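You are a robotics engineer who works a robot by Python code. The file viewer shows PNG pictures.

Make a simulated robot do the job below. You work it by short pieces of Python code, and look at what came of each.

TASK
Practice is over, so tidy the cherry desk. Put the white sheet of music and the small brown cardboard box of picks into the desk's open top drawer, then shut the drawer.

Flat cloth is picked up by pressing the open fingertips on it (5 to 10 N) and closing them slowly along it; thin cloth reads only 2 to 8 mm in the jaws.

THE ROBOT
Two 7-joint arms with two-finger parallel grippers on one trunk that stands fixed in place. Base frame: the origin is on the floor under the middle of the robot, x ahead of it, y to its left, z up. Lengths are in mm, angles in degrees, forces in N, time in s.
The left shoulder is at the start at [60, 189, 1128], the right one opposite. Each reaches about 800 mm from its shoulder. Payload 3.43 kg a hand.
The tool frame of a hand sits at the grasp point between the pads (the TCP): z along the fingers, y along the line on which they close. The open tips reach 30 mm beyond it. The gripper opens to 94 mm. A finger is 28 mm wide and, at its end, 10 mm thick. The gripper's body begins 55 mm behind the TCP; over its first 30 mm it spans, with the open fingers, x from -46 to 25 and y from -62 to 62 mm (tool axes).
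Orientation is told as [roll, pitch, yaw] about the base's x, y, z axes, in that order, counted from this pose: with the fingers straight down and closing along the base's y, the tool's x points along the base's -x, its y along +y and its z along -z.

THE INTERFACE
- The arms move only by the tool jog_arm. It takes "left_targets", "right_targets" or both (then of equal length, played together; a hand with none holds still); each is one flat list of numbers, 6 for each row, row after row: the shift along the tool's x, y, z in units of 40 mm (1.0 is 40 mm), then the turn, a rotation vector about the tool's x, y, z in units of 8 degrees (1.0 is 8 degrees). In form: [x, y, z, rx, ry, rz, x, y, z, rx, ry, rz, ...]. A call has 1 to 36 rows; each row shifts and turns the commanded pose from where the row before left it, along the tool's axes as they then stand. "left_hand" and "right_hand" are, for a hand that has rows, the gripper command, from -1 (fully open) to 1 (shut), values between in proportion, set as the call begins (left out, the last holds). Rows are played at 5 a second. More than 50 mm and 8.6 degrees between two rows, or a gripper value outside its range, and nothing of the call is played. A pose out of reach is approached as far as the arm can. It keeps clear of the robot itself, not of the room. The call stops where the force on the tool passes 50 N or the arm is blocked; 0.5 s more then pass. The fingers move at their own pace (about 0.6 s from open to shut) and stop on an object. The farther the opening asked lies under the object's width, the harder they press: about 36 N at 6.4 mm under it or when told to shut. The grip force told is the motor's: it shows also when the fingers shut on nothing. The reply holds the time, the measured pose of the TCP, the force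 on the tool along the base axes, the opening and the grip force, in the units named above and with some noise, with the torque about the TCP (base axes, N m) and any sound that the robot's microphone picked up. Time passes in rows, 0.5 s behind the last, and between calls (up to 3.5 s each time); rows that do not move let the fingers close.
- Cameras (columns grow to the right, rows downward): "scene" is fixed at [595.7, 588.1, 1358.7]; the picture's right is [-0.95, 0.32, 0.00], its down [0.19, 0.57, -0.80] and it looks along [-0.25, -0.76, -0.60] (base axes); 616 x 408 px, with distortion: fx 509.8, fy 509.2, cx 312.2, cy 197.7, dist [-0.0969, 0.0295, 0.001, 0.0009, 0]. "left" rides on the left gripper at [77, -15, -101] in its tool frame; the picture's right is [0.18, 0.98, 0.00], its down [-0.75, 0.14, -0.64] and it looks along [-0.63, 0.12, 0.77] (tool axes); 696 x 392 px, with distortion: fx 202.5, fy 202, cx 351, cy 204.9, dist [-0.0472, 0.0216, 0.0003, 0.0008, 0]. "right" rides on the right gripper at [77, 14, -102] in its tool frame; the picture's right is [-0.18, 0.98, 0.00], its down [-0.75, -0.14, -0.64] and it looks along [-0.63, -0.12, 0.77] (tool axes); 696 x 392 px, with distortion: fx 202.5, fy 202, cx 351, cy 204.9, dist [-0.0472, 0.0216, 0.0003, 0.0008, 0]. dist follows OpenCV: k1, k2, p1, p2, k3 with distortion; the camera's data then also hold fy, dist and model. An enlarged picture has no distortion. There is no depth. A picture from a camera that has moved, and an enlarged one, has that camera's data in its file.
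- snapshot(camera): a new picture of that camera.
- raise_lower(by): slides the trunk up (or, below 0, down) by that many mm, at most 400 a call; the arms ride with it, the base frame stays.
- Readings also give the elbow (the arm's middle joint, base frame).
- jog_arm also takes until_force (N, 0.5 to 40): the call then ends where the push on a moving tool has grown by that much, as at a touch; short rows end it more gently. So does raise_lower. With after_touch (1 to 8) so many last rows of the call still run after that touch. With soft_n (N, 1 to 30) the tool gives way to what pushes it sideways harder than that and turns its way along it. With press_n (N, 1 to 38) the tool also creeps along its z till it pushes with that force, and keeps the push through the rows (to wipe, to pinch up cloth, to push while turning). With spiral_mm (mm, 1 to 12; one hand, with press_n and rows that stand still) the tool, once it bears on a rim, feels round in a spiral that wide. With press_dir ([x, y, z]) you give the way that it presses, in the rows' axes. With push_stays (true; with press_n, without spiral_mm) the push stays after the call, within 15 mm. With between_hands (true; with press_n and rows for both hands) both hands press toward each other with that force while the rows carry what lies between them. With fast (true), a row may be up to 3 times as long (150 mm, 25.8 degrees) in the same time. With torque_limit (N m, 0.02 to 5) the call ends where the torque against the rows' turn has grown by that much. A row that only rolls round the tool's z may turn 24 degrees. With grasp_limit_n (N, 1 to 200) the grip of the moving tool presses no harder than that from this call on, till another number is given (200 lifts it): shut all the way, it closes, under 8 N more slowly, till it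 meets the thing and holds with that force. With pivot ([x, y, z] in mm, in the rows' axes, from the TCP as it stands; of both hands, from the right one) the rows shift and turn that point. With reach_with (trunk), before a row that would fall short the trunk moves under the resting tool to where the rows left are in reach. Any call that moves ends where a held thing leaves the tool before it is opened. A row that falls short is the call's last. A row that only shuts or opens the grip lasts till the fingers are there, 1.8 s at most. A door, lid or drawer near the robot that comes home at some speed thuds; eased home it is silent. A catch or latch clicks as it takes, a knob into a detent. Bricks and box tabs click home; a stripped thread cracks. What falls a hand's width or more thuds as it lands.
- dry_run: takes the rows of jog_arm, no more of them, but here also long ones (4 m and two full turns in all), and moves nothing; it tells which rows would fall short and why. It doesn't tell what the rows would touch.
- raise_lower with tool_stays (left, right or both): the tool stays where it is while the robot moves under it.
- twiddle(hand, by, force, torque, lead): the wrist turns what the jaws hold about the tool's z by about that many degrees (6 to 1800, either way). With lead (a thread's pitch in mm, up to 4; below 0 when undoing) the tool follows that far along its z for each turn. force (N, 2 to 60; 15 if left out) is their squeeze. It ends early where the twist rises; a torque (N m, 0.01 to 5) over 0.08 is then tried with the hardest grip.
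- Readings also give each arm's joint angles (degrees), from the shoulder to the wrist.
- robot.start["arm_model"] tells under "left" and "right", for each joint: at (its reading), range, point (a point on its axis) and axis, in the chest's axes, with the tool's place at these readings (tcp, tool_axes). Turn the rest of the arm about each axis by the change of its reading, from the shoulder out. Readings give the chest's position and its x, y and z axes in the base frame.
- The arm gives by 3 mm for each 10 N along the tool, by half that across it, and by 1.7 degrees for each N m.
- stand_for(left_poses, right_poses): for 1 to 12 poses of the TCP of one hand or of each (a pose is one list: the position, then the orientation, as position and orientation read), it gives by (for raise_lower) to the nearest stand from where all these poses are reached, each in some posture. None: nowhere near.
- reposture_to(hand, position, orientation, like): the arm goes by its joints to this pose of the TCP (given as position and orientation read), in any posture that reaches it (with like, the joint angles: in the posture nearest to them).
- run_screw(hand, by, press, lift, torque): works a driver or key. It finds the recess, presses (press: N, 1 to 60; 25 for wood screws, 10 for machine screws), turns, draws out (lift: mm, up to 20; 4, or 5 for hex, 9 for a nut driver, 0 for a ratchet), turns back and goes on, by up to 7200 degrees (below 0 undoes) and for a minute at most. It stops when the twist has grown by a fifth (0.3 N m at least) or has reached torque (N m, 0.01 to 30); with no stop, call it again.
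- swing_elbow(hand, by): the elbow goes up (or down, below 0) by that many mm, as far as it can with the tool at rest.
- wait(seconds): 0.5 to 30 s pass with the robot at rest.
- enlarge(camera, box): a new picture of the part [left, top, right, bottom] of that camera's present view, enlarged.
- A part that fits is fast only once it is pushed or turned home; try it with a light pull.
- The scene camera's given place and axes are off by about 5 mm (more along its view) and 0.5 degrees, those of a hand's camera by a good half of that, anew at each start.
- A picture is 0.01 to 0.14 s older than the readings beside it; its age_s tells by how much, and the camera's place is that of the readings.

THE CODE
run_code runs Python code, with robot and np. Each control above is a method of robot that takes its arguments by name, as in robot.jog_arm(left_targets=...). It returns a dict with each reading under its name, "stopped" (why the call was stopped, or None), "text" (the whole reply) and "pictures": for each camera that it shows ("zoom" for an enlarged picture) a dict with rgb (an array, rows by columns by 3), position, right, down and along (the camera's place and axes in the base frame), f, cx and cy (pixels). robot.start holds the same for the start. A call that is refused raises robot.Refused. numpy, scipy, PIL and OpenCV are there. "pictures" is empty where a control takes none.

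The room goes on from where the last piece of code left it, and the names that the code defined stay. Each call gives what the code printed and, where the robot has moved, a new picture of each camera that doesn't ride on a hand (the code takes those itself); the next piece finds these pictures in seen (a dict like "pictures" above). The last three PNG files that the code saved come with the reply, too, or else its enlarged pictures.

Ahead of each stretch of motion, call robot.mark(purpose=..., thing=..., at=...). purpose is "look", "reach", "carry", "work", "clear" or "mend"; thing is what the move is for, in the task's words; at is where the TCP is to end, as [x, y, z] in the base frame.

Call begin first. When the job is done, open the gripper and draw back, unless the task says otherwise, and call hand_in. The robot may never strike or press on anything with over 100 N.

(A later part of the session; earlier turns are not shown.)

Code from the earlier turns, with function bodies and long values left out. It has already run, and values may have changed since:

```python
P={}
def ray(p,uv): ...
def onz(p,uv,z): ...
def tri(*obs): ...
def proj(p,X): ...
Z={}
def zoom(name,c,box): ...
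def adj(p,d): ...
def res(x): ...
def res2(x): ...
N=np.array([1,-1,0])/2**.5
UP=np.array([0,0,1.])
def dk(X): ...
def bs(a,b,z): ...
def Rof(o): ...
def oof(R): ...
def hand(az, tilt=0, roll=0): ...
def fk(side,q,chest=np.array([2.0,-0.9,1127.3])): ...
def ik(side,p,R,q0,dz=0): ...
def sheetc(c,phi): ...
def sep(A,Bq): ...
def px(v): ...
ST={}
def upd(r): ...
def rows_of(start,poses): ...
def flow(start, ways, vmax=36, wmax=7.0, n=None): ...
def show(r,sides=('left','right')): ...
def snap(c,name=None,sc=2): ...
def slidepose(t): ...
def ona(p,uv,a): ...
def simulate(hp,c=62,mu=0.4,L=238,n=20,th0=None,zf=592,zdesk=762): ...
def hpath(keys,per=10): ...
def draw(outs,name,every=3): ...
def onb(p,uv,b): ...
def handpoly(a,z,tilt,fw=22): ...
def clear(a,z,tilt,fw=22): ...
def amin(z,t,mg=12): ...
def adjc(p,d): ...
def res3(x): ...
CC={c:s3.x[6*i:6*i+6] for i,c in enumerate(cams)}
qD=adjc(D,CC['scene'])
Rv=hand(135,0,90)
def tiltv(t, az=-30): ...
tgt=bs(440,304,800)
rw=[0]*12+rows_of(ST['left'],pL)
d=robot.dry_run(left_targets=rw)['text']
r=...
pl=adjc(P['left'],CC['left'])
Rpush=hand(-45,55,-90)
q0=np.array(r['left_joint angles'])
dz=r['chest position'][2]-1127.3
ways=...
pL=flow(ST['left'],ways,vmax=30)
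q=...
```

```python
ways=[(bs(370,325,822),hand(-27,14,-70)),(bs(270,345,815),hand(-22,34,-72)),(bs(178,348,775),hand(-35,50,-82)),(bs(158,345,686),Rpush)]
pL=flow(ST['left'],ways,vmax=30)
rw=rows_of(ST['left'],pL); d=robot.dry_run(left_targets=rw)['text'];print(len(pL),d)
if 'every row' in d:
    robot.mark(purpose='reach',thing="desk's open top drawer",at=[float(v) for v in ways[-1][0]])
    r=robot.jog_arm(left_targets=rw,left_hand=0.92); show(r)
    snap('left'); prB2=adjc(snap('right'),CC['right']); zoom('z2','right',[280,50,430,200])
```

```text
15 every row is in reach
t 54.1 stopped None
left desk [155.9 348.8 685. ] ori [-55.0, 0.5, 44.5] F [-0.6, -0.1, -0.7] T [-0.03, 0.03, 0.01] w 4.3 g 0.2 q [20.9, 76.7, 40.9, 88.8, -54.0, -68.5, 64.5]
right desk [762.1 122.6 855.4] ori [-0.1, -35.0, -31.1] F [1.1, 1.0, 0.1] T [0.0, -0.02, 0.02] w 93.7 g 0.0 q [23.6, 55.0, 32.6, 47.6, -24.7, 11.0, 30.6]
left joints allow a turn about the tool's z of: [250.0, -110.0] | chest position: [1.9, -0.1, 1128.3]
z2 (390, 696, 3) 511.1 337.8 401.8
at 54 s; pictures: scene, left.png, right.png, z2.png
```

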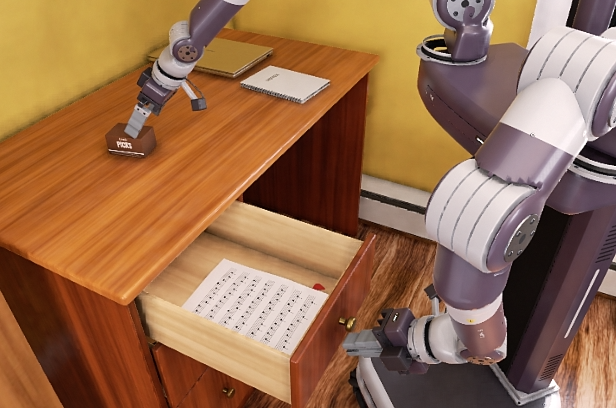

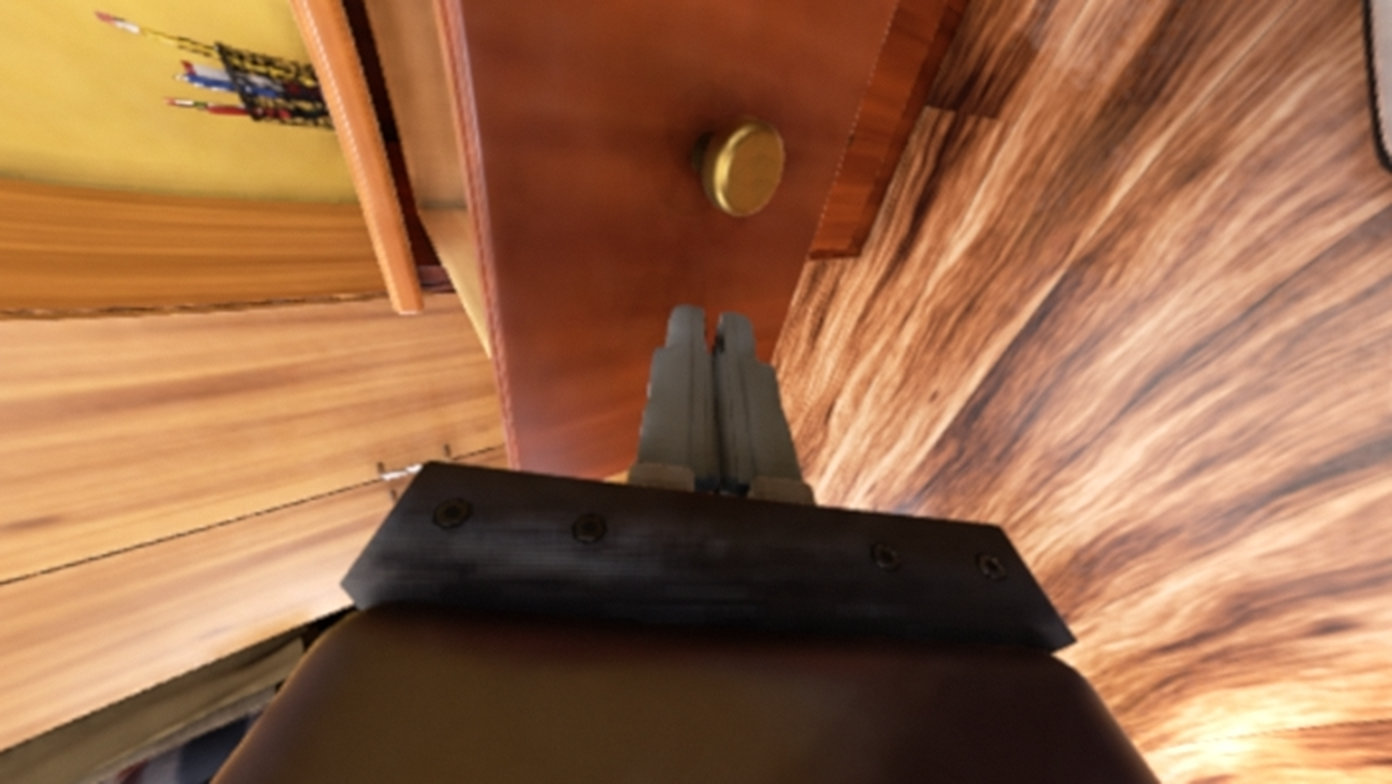

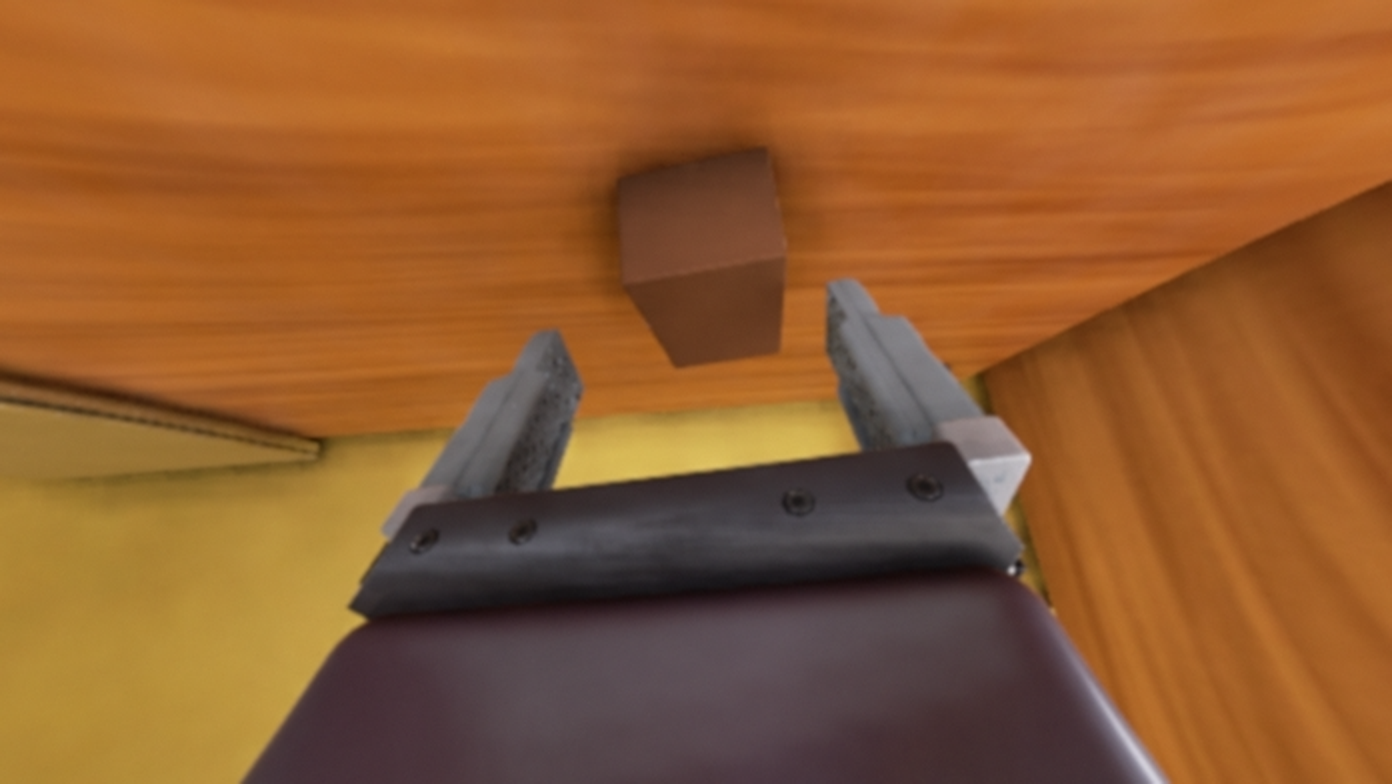

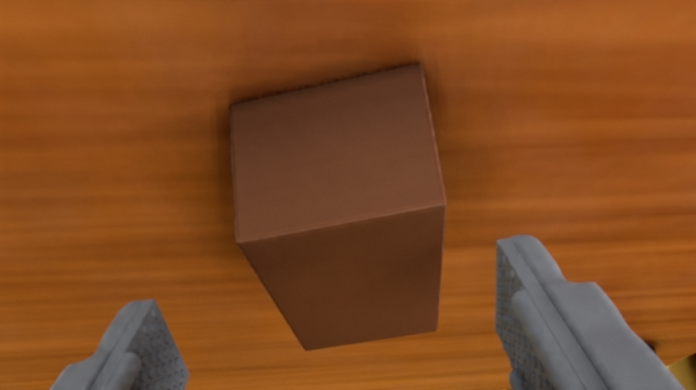

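```python
zb=adjc(Z['z2'],CC['right']); cs=np.array([dk(onz(zb,uv,808)) for uv in [(237,243),(446,205),(437,330),(306,350)]]); print(cs,cs.mean(0))
cs0=np.array([dk(onz(Z['z2'],uv,808)) for uv in [(237,243),(446,205),(437,330),(306,350)]]); print(cs0.mean(0))
cen=(cs.mean(0)+cs0.mean(0))/2
Rbox=hand(-31,35); boxTCP=bs(cen[0],cen[1],797)-7*np.array([np.cos(np.radians(-31)),np.sin(np.radians(-31)),0])
pR=flow(ST['right'],[(boxTCP,Rbox)],vmax=18)
rw=rows_of(ST['right'],pR); d=robot.dry_run(right_targets=rw)['text'];print(len(pR),d,dk(boxTCP))
if 'every row' in d:
    robot.mark(purpose='reach',thing='small brown cardboard box of picks',at=[float(v) for v in boxTCP])
    r=robot.jog_arm(right_targets=rw); show(r,['right'])
    if r['stopped'] is None and np.linalg.norm(r['right_ft_force'])<4 and np.linalg.norm(ST['right'][0]-boxTCP)<6:
        r=robot.jog_arm(right_targets=[0]*6,right_hand=1,grasp_limit_n=14); show(r,['right'])
    snap('right'); zoom('z1','scene',[70,70,230,180])
```

```text
[[775.9 103.3 808. ]
 [761.3 162.  808. ]
 [849.3 184.3 808. ]
 [863.7 125.9 808. ]] [812.6 143.9 808. ]
[807.7 139.  808. ]
7 every row is in reach [803.3 139.7 797. ]
t 55.9 stopped None
right desk [803.  139.  795.4] ori [-0.2, -34.9, -31.1] F [-0.3, 0.1, -0.2] T [0.0, -0.03, 0.01] w 93.7 g 0.1 q [23.5, 82.3, 13.2, 31.0, -14.2, 19.2, 19.8]
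right joints allow a turn about the tool's z of: [160.0, -190.0] | chest position: [2.1, -0.3, 1128.2]
t 57.7 stopped None
right desk [803.2 139.4 795.8] ori [-0.2, -34.9, -31.1] F [-1.3, 0.6, 0.3] T [-0.03, -0.01, 0.01] w 64.1 g 14.1 q [23.5, 82.4, 13.1, 31.0, -14.0, 19.3, 19.6]
right joints allow a turn about the tool's z of: [160.0, -190.0] | chest position: [2.0, -0.1, 1128.3]
z1 (411, 616, 3) 1838.9 906.3 474.9
at 58 s; pictures: scene, right.png, z1.png
```

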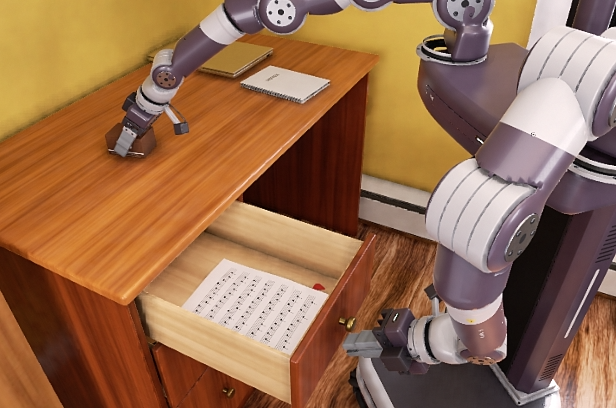

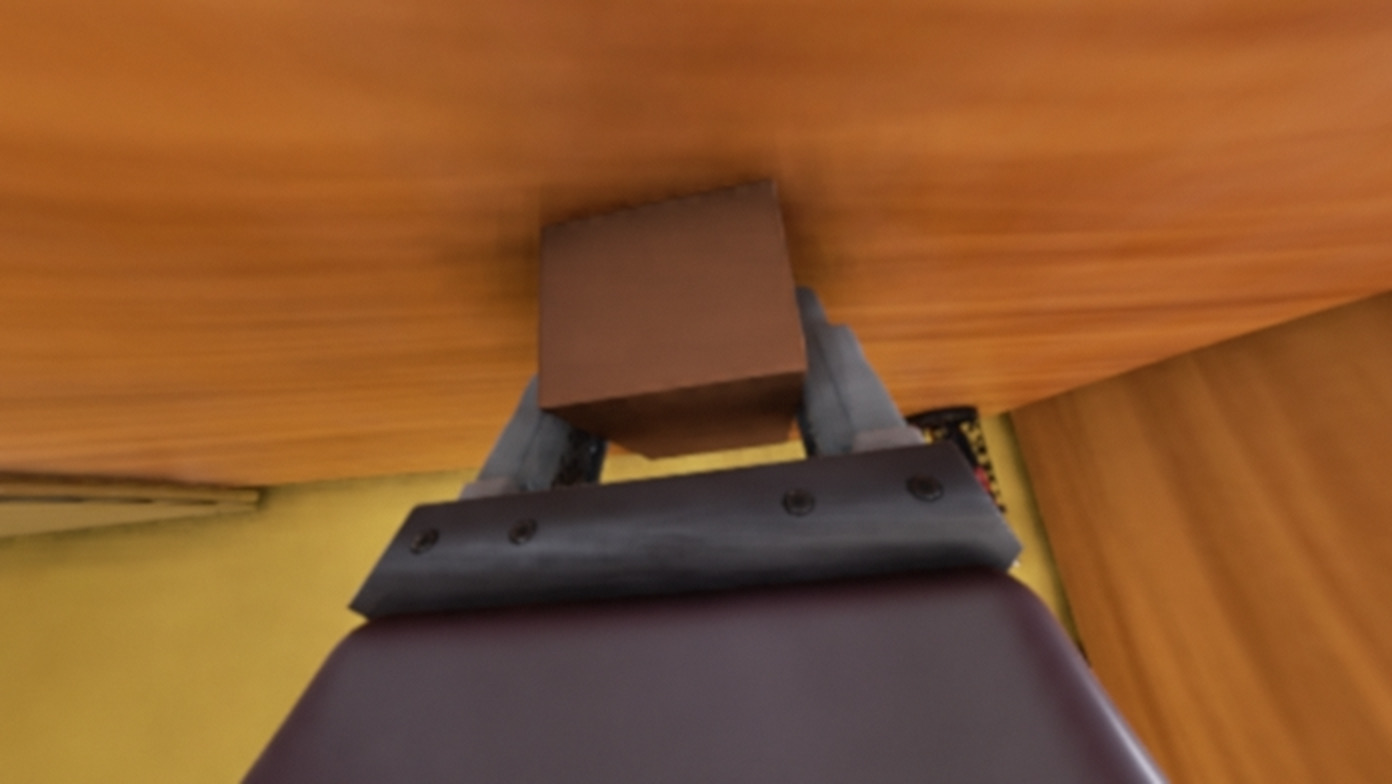

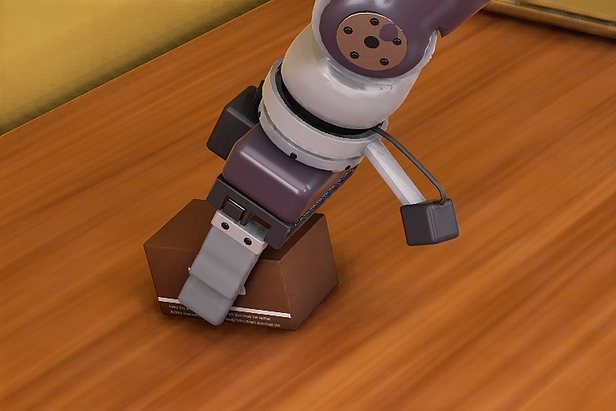

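```python
Rput=hand(-45,35)
ways=[(bs(790,141,832),hand(-31,35)),(bs(610,195,850),hand(-38,35)),(bs(460,232,838),hand(-44,35)),(bs(418,238,775),Rput),(bs(422,238,705),Rput),(bs(460,238,650),Rput)]
pR=flow(ST['right'],ways,vmax=30)
rw=rows_of(ST['right'],pR); d=robot.dry_run(right_targets=rw)['text'];print(len(pR),d)
print([tuple(int(v) for v in dk(p)) for p,_ in pR])
if 'every row' in d:
    robot.mark(purpose='carry',thing='small brown cardboard box of picks',at=[float(v) for v in bs(460,238,634)])
    r=robot.jog_arm(right_targets=rw); show(r)
    snap('right'); zoom('z1','scene',[130,170,380,390])
```

```text
22 every row is in reach
[(800, 139, 807), (793, 140, 827), (778, 143, 836), (755, 149, 840), (726, 158, 844), (694, 169, 847), (661, 179, 848), (629, 189, 849), (599, 197, 849), (568, 206, 849), (537, 214, 847), (506, 221, 845), (479, 228, 841), (456, 232, 836), (434, 235, 817), (419, 237, 786), (418, 237, 757), (419, 237, 726), (423, 237, 698), (437, 237, 673), (451, 238, 657), (459, 237, 650)]
t 63.3 stopped None
left desk [154.6 348.5 683.2] ori [-54.9, 0.6, 44.7] F [-1.7, -0.1, -0.6] T [-0.02, -0.02, 0.01] w 4.3 g 0.0 q [20.7, 83.6, 37.0, 85.3, -53.9, -68.2, 65.0]
right desk [459.6 238.3 649.2] ori [-0.1, -35.1, -45.0] F [-0.7, 0.4, -1.3] T [0.02, 0.01, 0.0] w 64.0 g 13.5 q [-18.2, 74.1, 66.2, 16.3, -80.4, 31.3, 137.1]
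right joints allow a turn about the tool's z of: [40.0, -340.0] | chest position: [2.6, 0.7, 1154.4]
z1 (411, 616, 3) 928.3 415.6 51.2
at 63 s; pictures: scene, right.png, z1.png
```

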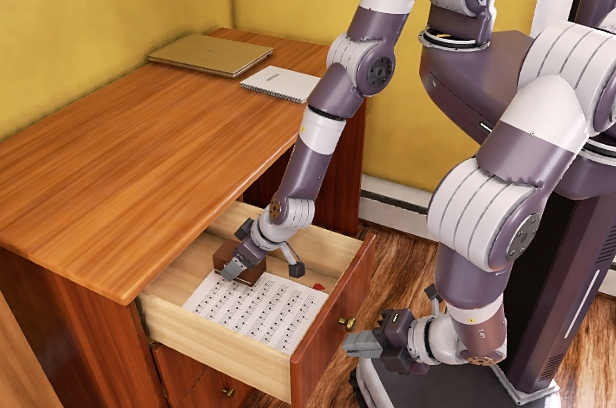

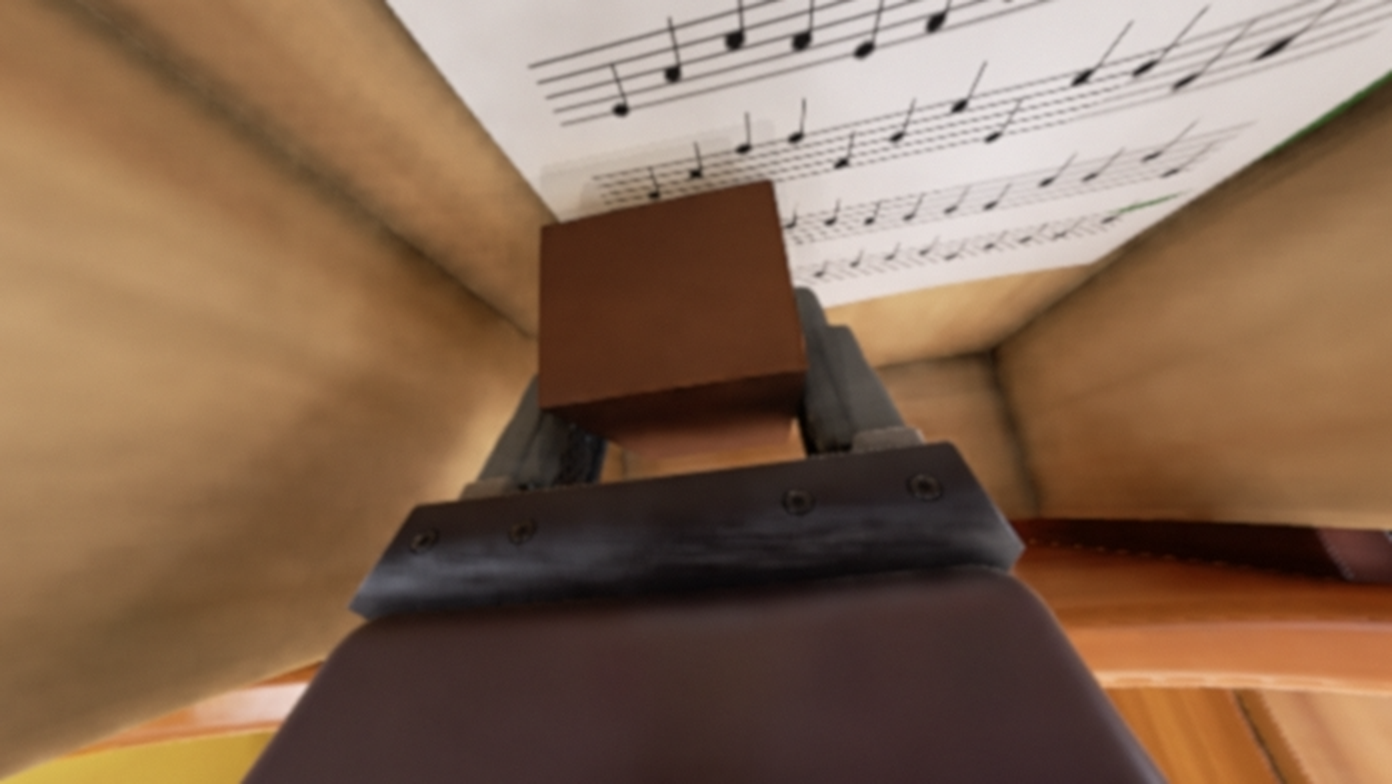

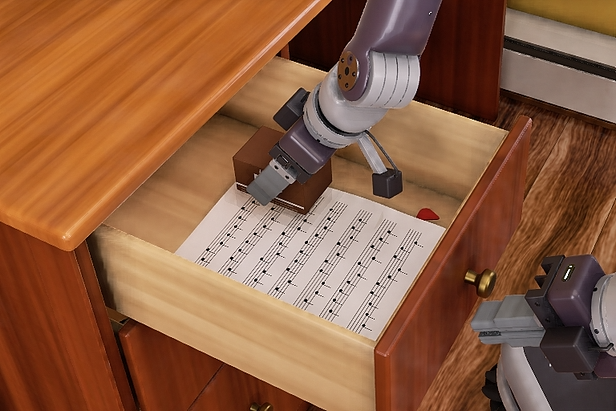

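```python
p0,Rc=ST['right']
rw=rows_of(ST['right'],[(p0-UP*3.5*(i+1),Rc) for i in range(7)])
print(robot.dry_run(right_targets=rw)['text'])
r=robot.jog_arm(right_targets=rw,until_force=3); show(r,['right'])
snap('right'); zoom('z1','scene',[180,215,320,320])
```

```text
every row is in reach
t 65.3 stopped stopped in row 7 (right hand): the force on the tool changed by as much as was asked; the commanded pose now lies on the row's line, as far along as the tool got
right desk [462.4 238.5 629.8] ori [0.0, -35.1, -45.0] F [-0.1, 0.4, -0.4] T [0.01, 0.01, 0.0] w 64.0 g 13.2 q [-18.1, 80.3, 60.5, 16.2, -81.4, 31.2, 138.1]
right joints allow a turn about the tool's z of: [40.0, -340.0] | chest position: [2.5, 0.3, 1153.0] | stopped in row 7 (right hand): the force on the tool changed by as much as was asked; the commanded pose now lies on the row's line, as far along as the tool got
z1 (411, 616, 3) 1964.9 550.8 -66.8
at 65 s; pictures: scene, right.png, z1.png
```

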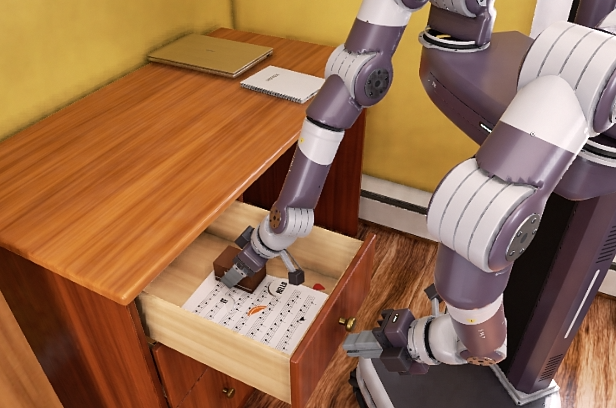

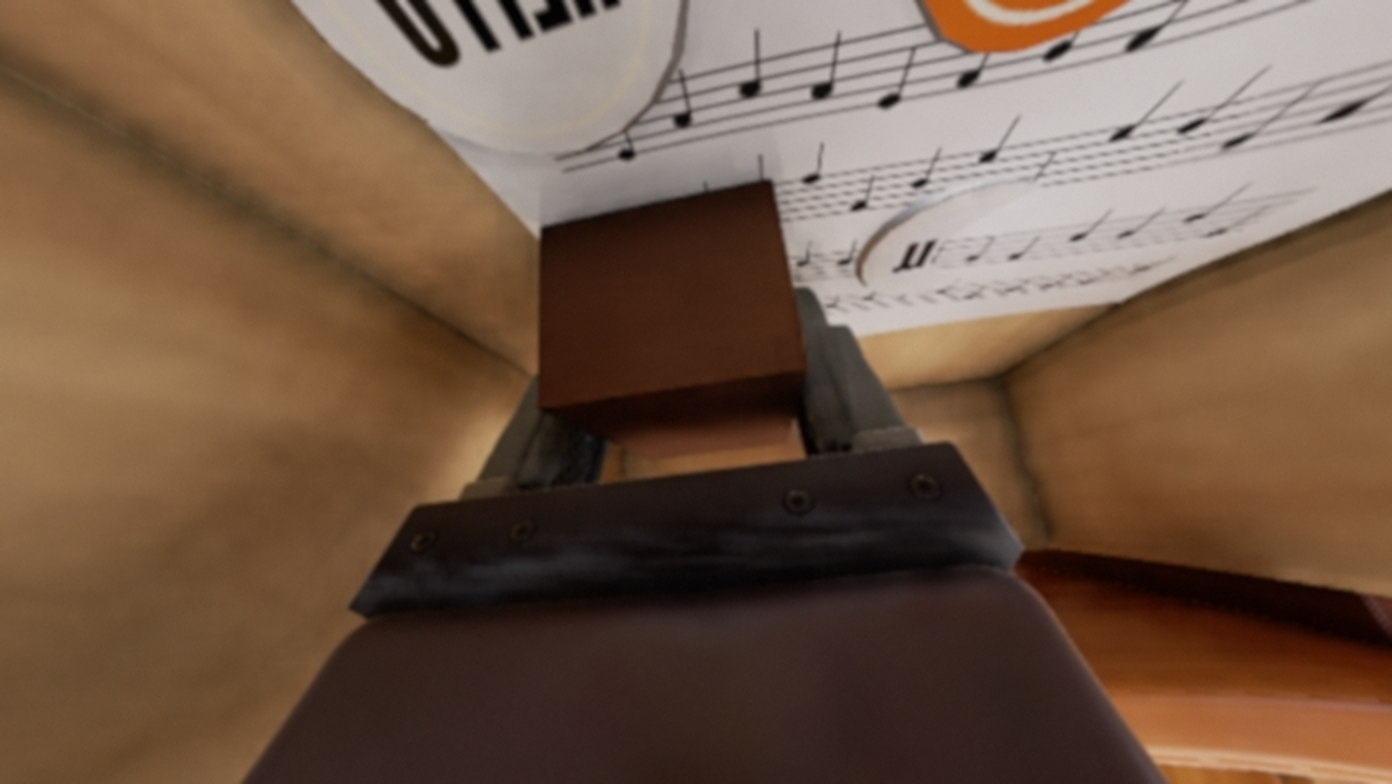

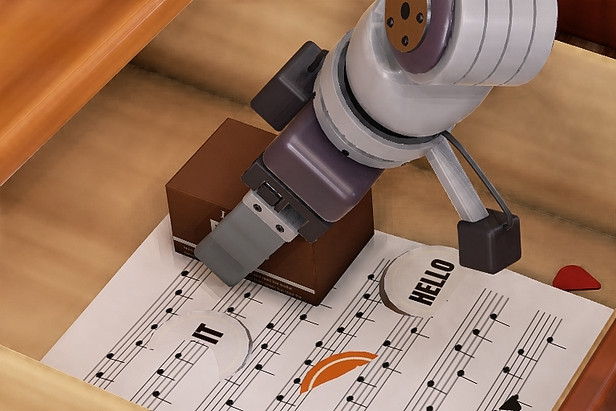

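```python
ways=[(bs(432,238,680),Rput),(bs(414,234,760),Rput),(bs(412,190,840),hand(-38,32)),(bs(425,120,880),hand(-28,28))]
pR=flow(ST['right'],ways,vmax=30)
rw=rows_of(ST['right'],pR); d=robot.dry_run(right_targets=rw)['text'];print(len(pR),d)
if 'every row' in d:
    robot.mark(purpose='clear',thing='small brown cardboard box of picks',at=[float(v) for v in ways[-1][0]])
    r=robot.jog_arm(right_targets=[0]*6,right_hand=-0.82); show(r,['right'])
    if r['right_width']>80:
        r=robot.jog_arm(right_targets=rw); show(r)
    snap('right'); zoom('z1','scene',[130,170,380,390])
```

```text
13 every row is in reach
t 66.0 stopped None
right desk [460.6 239.1 630.7] ori [-0.1, -35.1, -45.0] F [0.0, -0.5, -0.4] T [-0.01, -0.03, -0.01] w 85.9 g 0.1 q [-18.1, 80.5, 60.0, 16.4, -81.0, 31.3, 137.7]
right joints allow a turn about the tool's z of: [40.0, -340.0] | chest position: [2.4, 0.4, 1153.0]
t 69.8 stopped None
left desk [154.8 348.4 683.3] ori [-55.0, 0.7, 44.8] F [-0.5, -0.1, 0.2] T [0.01, 0.04, -0.01] w 4.3 g 0.0 q [20.6, 83.4, 37.0, 85.5, -53.9, -68.1, 65.1]
right desk [423.3 119.  880.2] ori [-0.1, -27.8, -27.9] F [0.0, -0.2, 0.2] T [0.01, 0.0, -0.02] w 85.9 g 0.1 q [-4.4, -18.4, 95.9, 82.4, -105.2, 15.0, 134.9]
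right joints allow a turn about the tool's z of: [30.0, -360.0] | chest position: [1.7, 0.3, 1152.5]
z1 (411, 616, 3) 928.3 415.6 51.2
at 70 s; pictures: scene, right.png, z1.png
```

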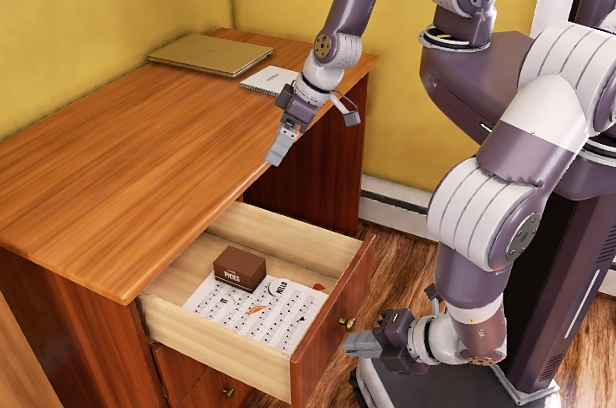

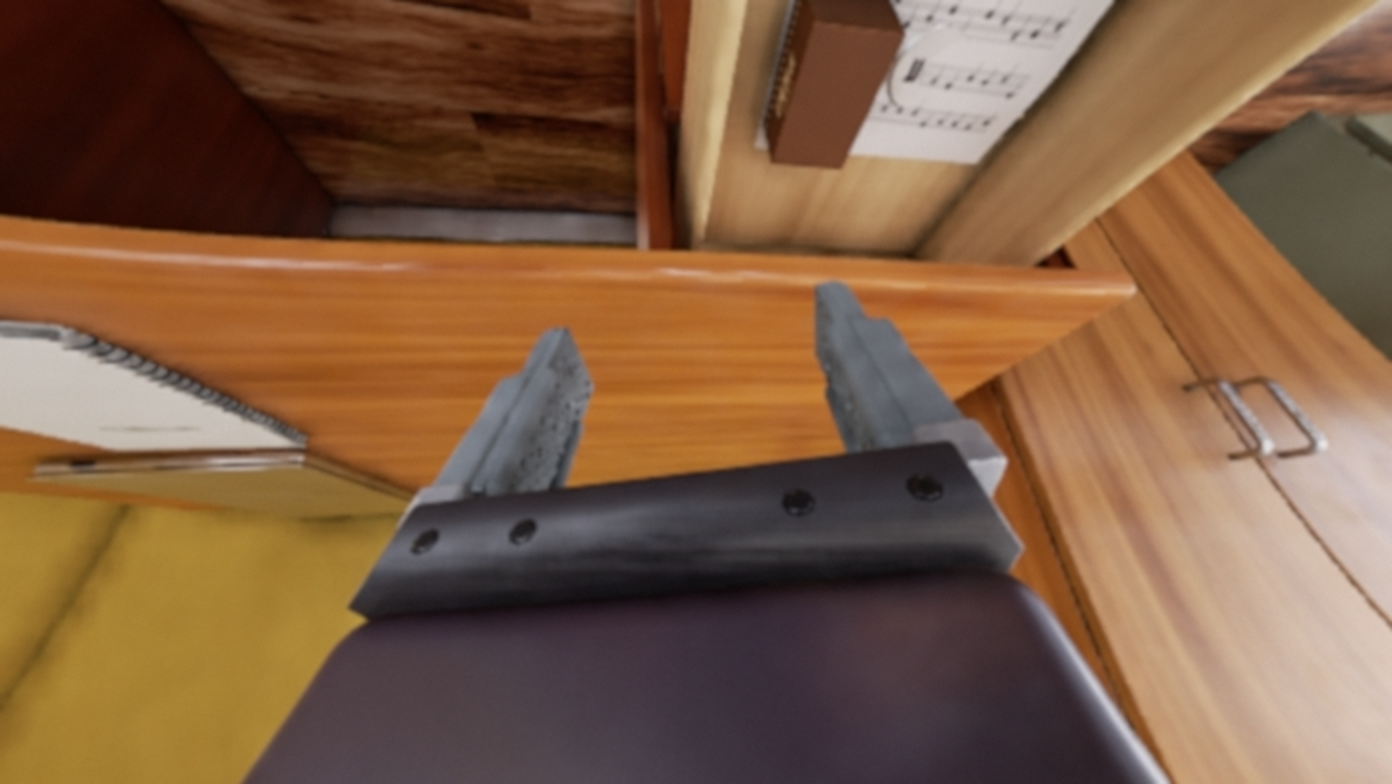

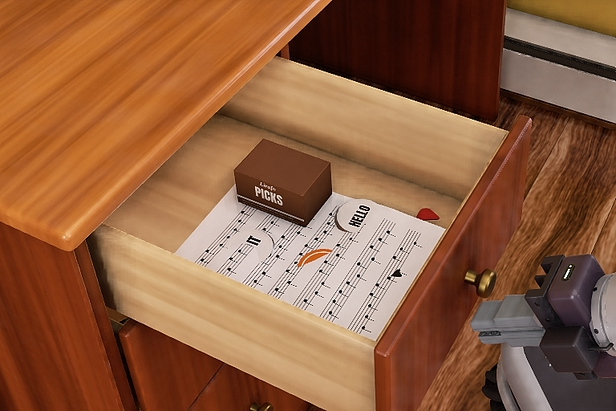

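```python
steps=[5,9,9,7,6,8,12,16]+[19]*10+[16,12,8,5,2]
a0=dk(ST['left'][0])[0]; As=a0+np.cumsum(steps); print(As)
pL=[(bs(a,348,683),Rpush) for a in As]
rw=rows_of(ST['left'],pL); d=robot.dry_run(left_targets=rw)['text'];print(len(pL),d)
d2=robot.dry_run(left_targets=rows_of(ST['left'],pL+[(bs(500,348,683),Rpush)]))['text'];print(d2)
if 'every row' in d and 'every row' in d2:
    robot.mark(purpose='work',thing="desk's open top drawer",at=[float(v) for v in bs(485,348,683)])
    r=robot.jog_arm(left_targets=rw); show(r,['left'])
    snap('left'); zoom('z1','scene',[80,190,320,400])
```

```text
[159.8 168.8 177.8 184.8 190.8 198.8 210.8 226.8 245.8 264.8 283.8 302.8
 321.8 340.8 359.8 378.8 397.8 416.8 432.8 444.8 452.8 457.8 459.8]
23 every row is in reach
every row is in reach
t 74.6 stopped None
left desk [458.3 348.  682.5] ori [-54.8, 0.0, 45.0] F [-3.5, 3.8, 0.9] T [0.01, 0.04, 0.01] w 3.8 g 0.1 q [-20.9, 98.5, 10.3, 51.8, -33.0, -37.7, 102.7]
left joints allow a turn about the tool's z of: [290.0, -70.0] | chest position: [1.1, -0.7, 1153.0]
z1 (411, 616, 3) 963.2 527.6 15.0
at 75 s; pictures: scene, left.png, z1.png
```

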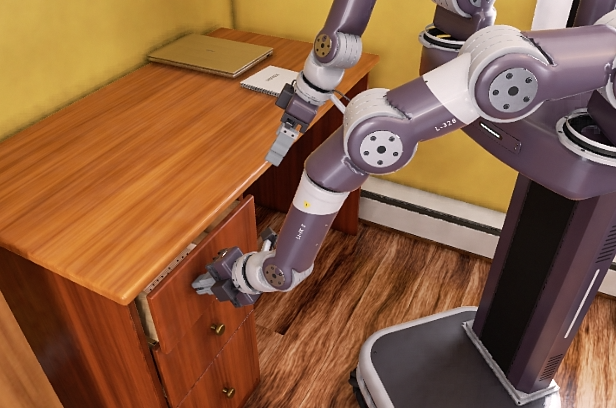

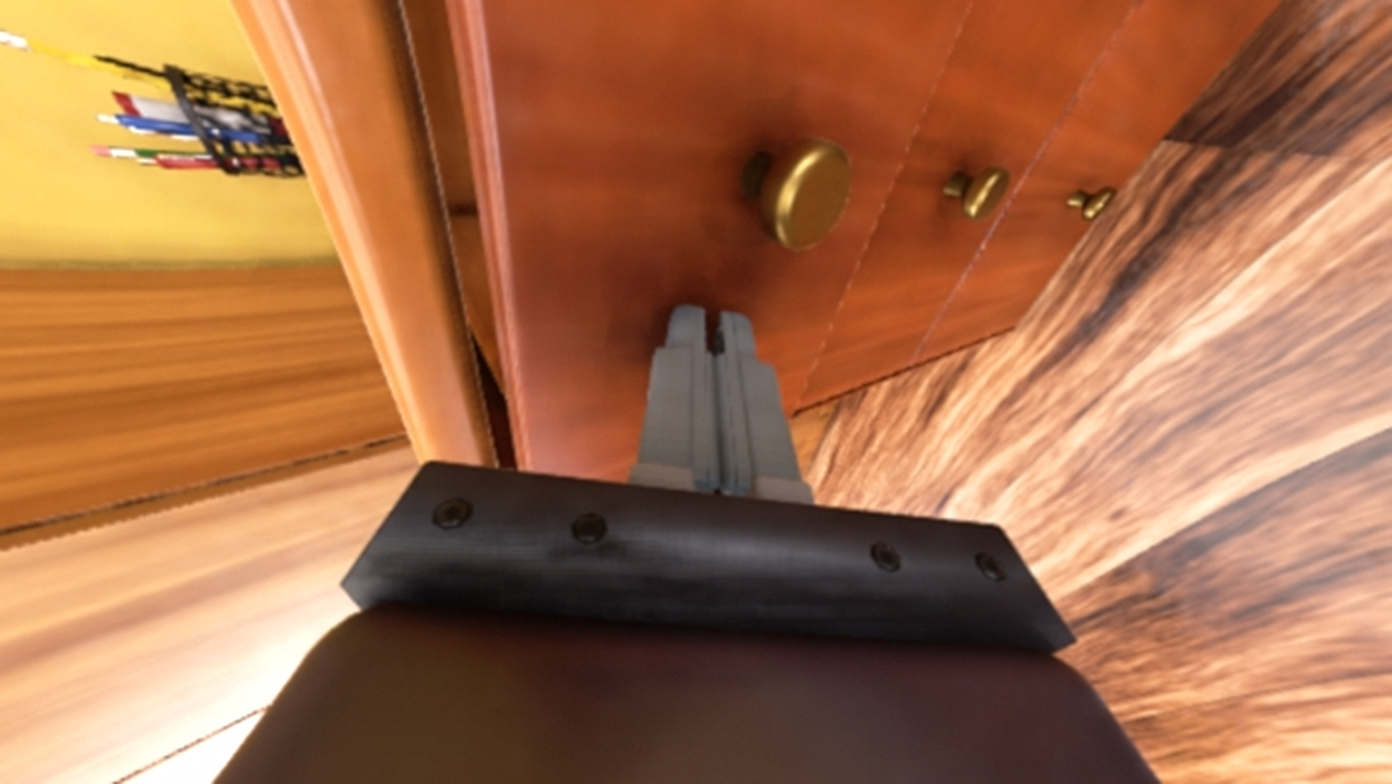

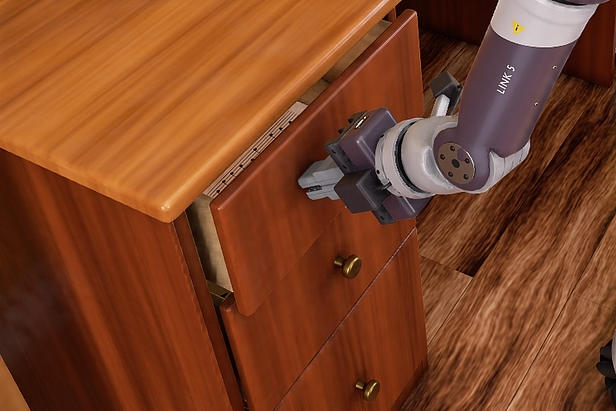

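```python
p0,Rc=ST['left']
rw=rows_of(ST['left'],[(p0+N*2.5*(i+1),Rc) for i in range(17)])
r=robot.jog_arm(left_targets=rw,until_force=9); show(r,['left'])
snap('left'); zoom('z1','scene',[90,250,250,400])
```

```text
t 78.0 stopped stopped in row 14 (left hand): the force on the tool changed by as much as was asked; the commanded pose now lies on the row's line, as far along as the tool got
left desk [485.9 346.4 684.6] ori [-54.7, 0.0, 45.0] F [-4.7, 4.5, 2.0] T [0.02, -0.03, 0.01] w 3.7 g 0.0 q [-22.4, 104.4, 4.7, 44.4, -37.0, -31.4, 109.2]
left joints allow a turn about the tool's z of: [300.0, -60.0] | chest position: [0.1, -0.4, 1153.4] | heard: thud | stopped in row 14 (left hand): the force on the tool changed by as much as was asked; the commanded pose now lies on the row's line, as far along as the tool got
z1 (411, 616, 3) 1337.2 691.0 -137.7
at 78 s; pictures: scene, left.png, z1.png
```

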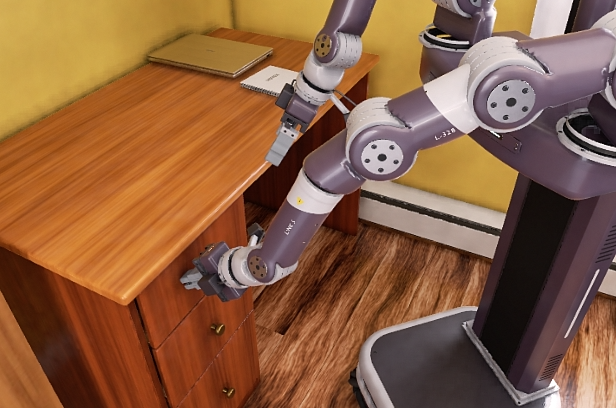

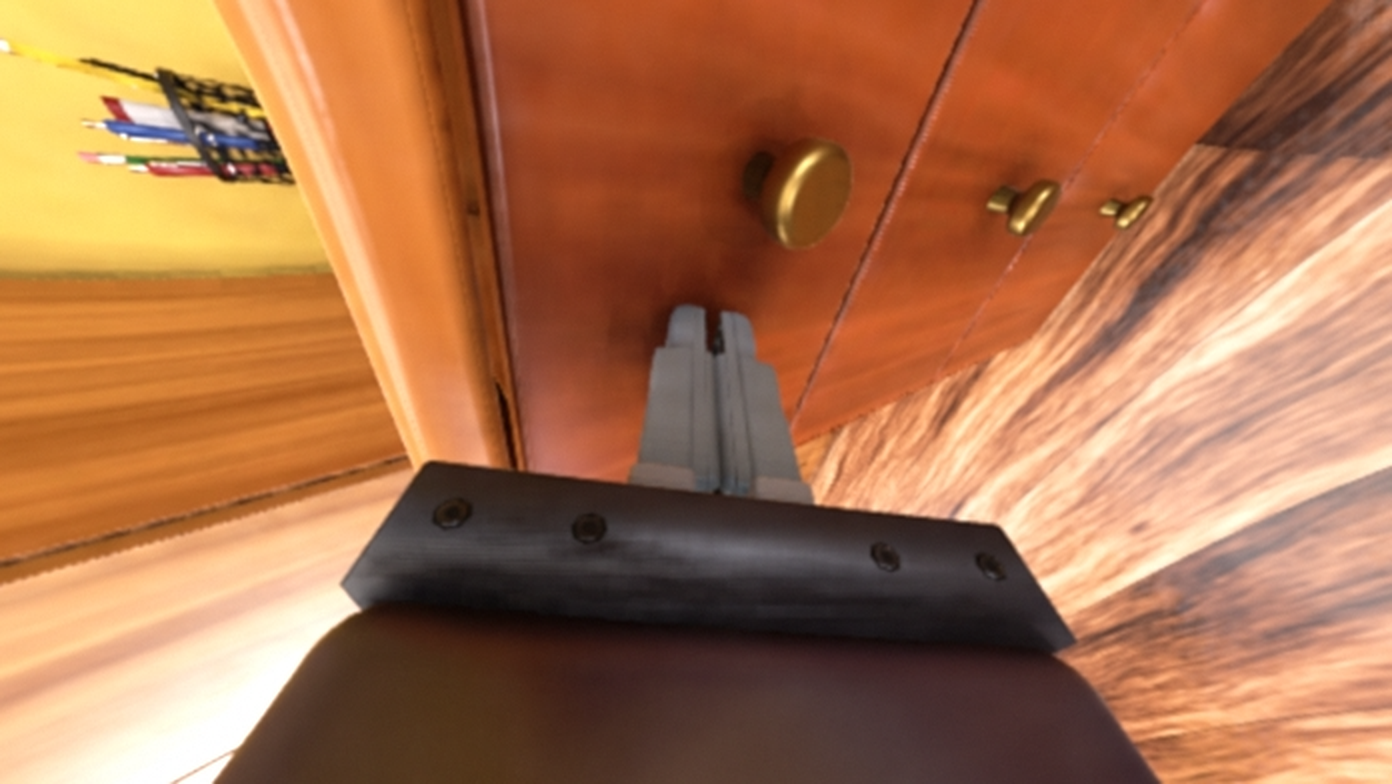

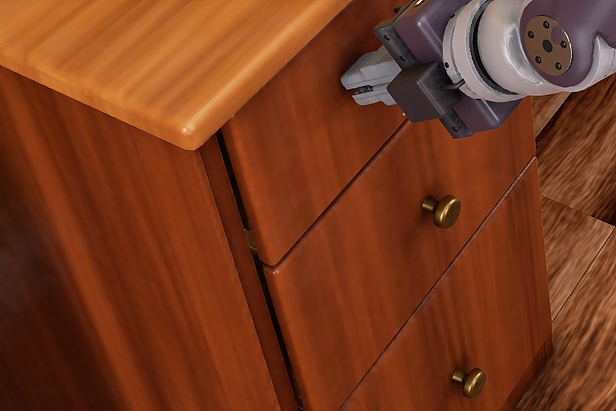

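```python
end=bs(340,365,790)
robot.mark(purpose='clear',thing="desk's open top drawer",at=[float(v) for v in end])
pL=flow(ST['left'],[(bs(430,350,712),Rpush),(end,Rpush)],vmax=26)
k=next(i for i,(p,_) in enumerate(pL) if dk(p)[0]<435)+1
st=ST['left']; print(robot.dry_run(left_targets=rows_of(st,pL))['text'],k,len(pL))
r=robot.jog_arm(left_targets=rows_of(st,pL[:k]))
r=robot.jog_arm(left_targets=rows_of(pL[k-1],pL[k:]),left_hand=-1); show(r)
snap('left'); snap('right'); zoom('z1','scene',[90,190,330,408])
```

```text
every row is in reach 4 10
t 80.9 stopped None
left desk [342.  364.7 789.4] ori [-55.1, -0.4, 45.0] F [-1.2, 0.3, -0.2] T [-0.01, 0.0, 0.02] w 94.1 g 0.0 q [-9.6, 64.3, 28.8, 89.2, -34.1, -57.1, 87.9]
right desk [423.8 118.6 879.9] ori [-0.1, -27.8, -27.9] F [0.1, 0.2, 0.2] T [0.02, -0.02, -0.02] w 85.9 g 0.0 q [-4.4, -18.6, 96.1, 82.4, -105.2, 15.0, 134.9]
left joints allow a turn about the tool's z of: [270.0, -80.0] | chest position: [1.7, -1.5, 1152.4]
z1 (411, 616, 3) 928.3 500.9 14.5
at 81 s; pictures: scene, left.png, right.png, z1.png
```

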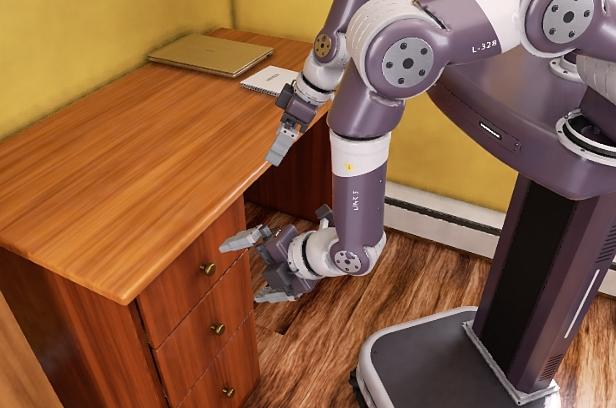

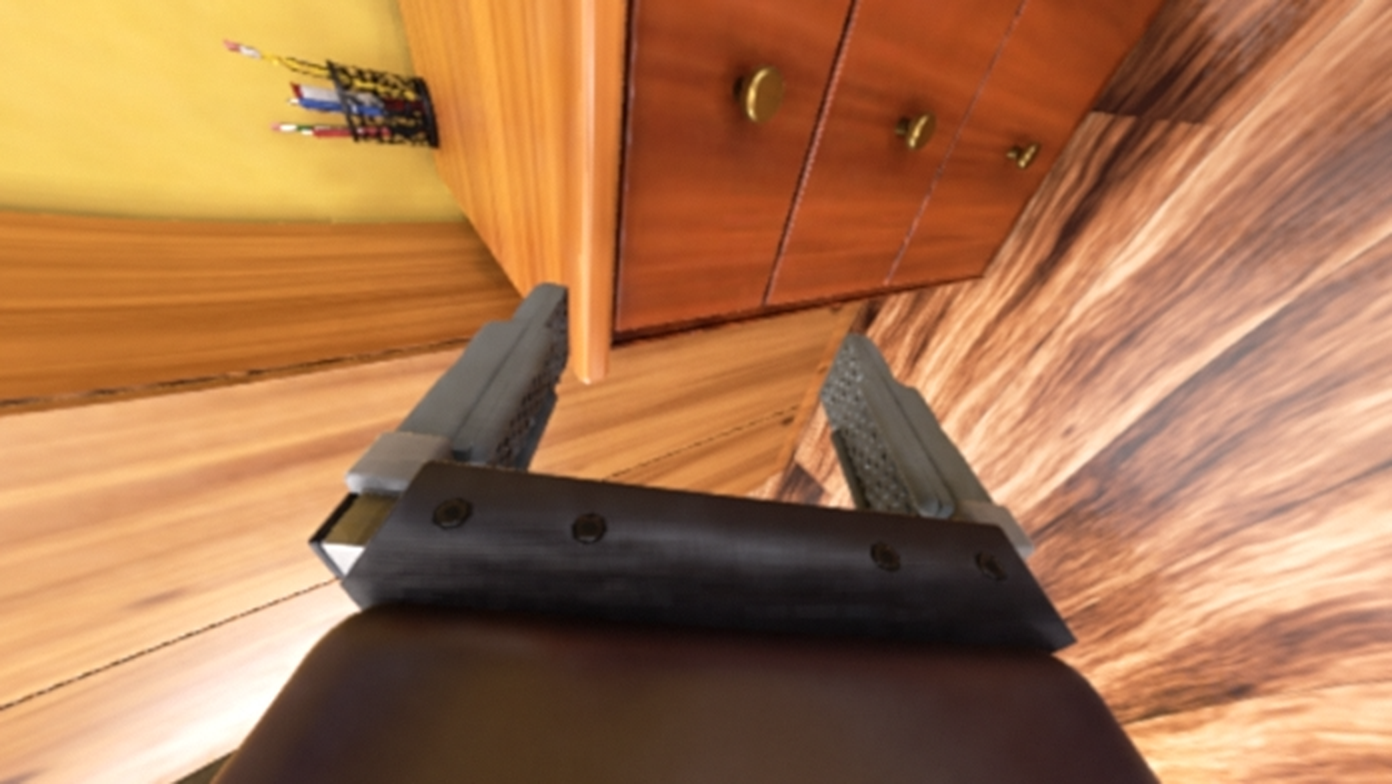

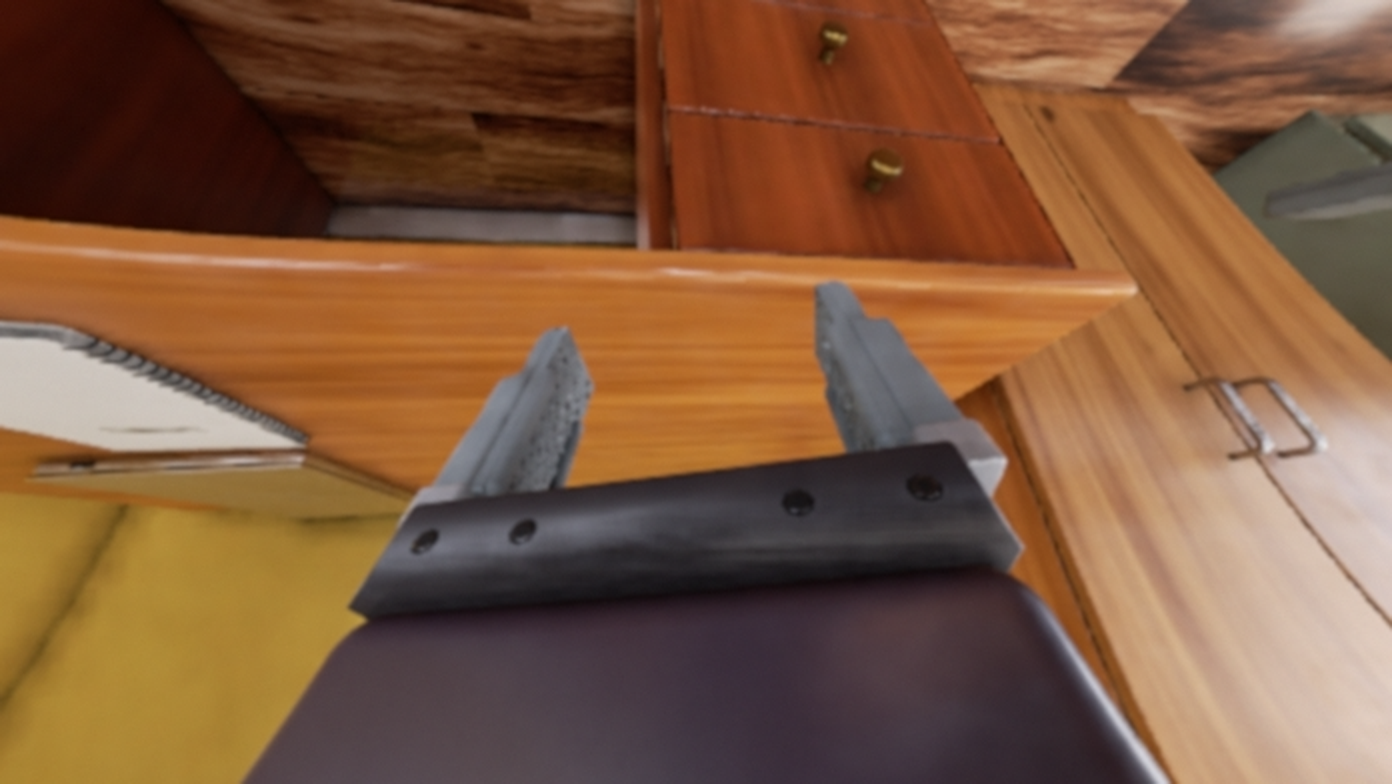

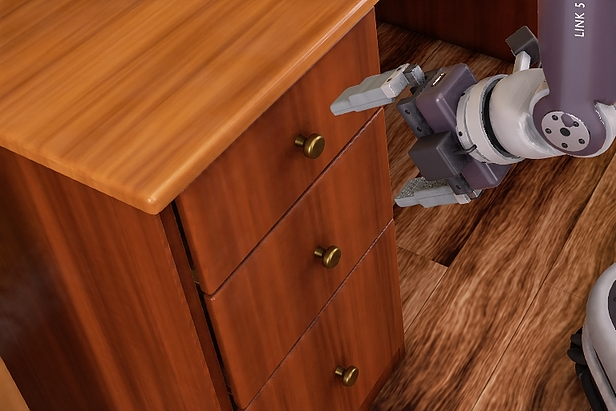

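Request:
hand_in()

```text
Handed in.
```

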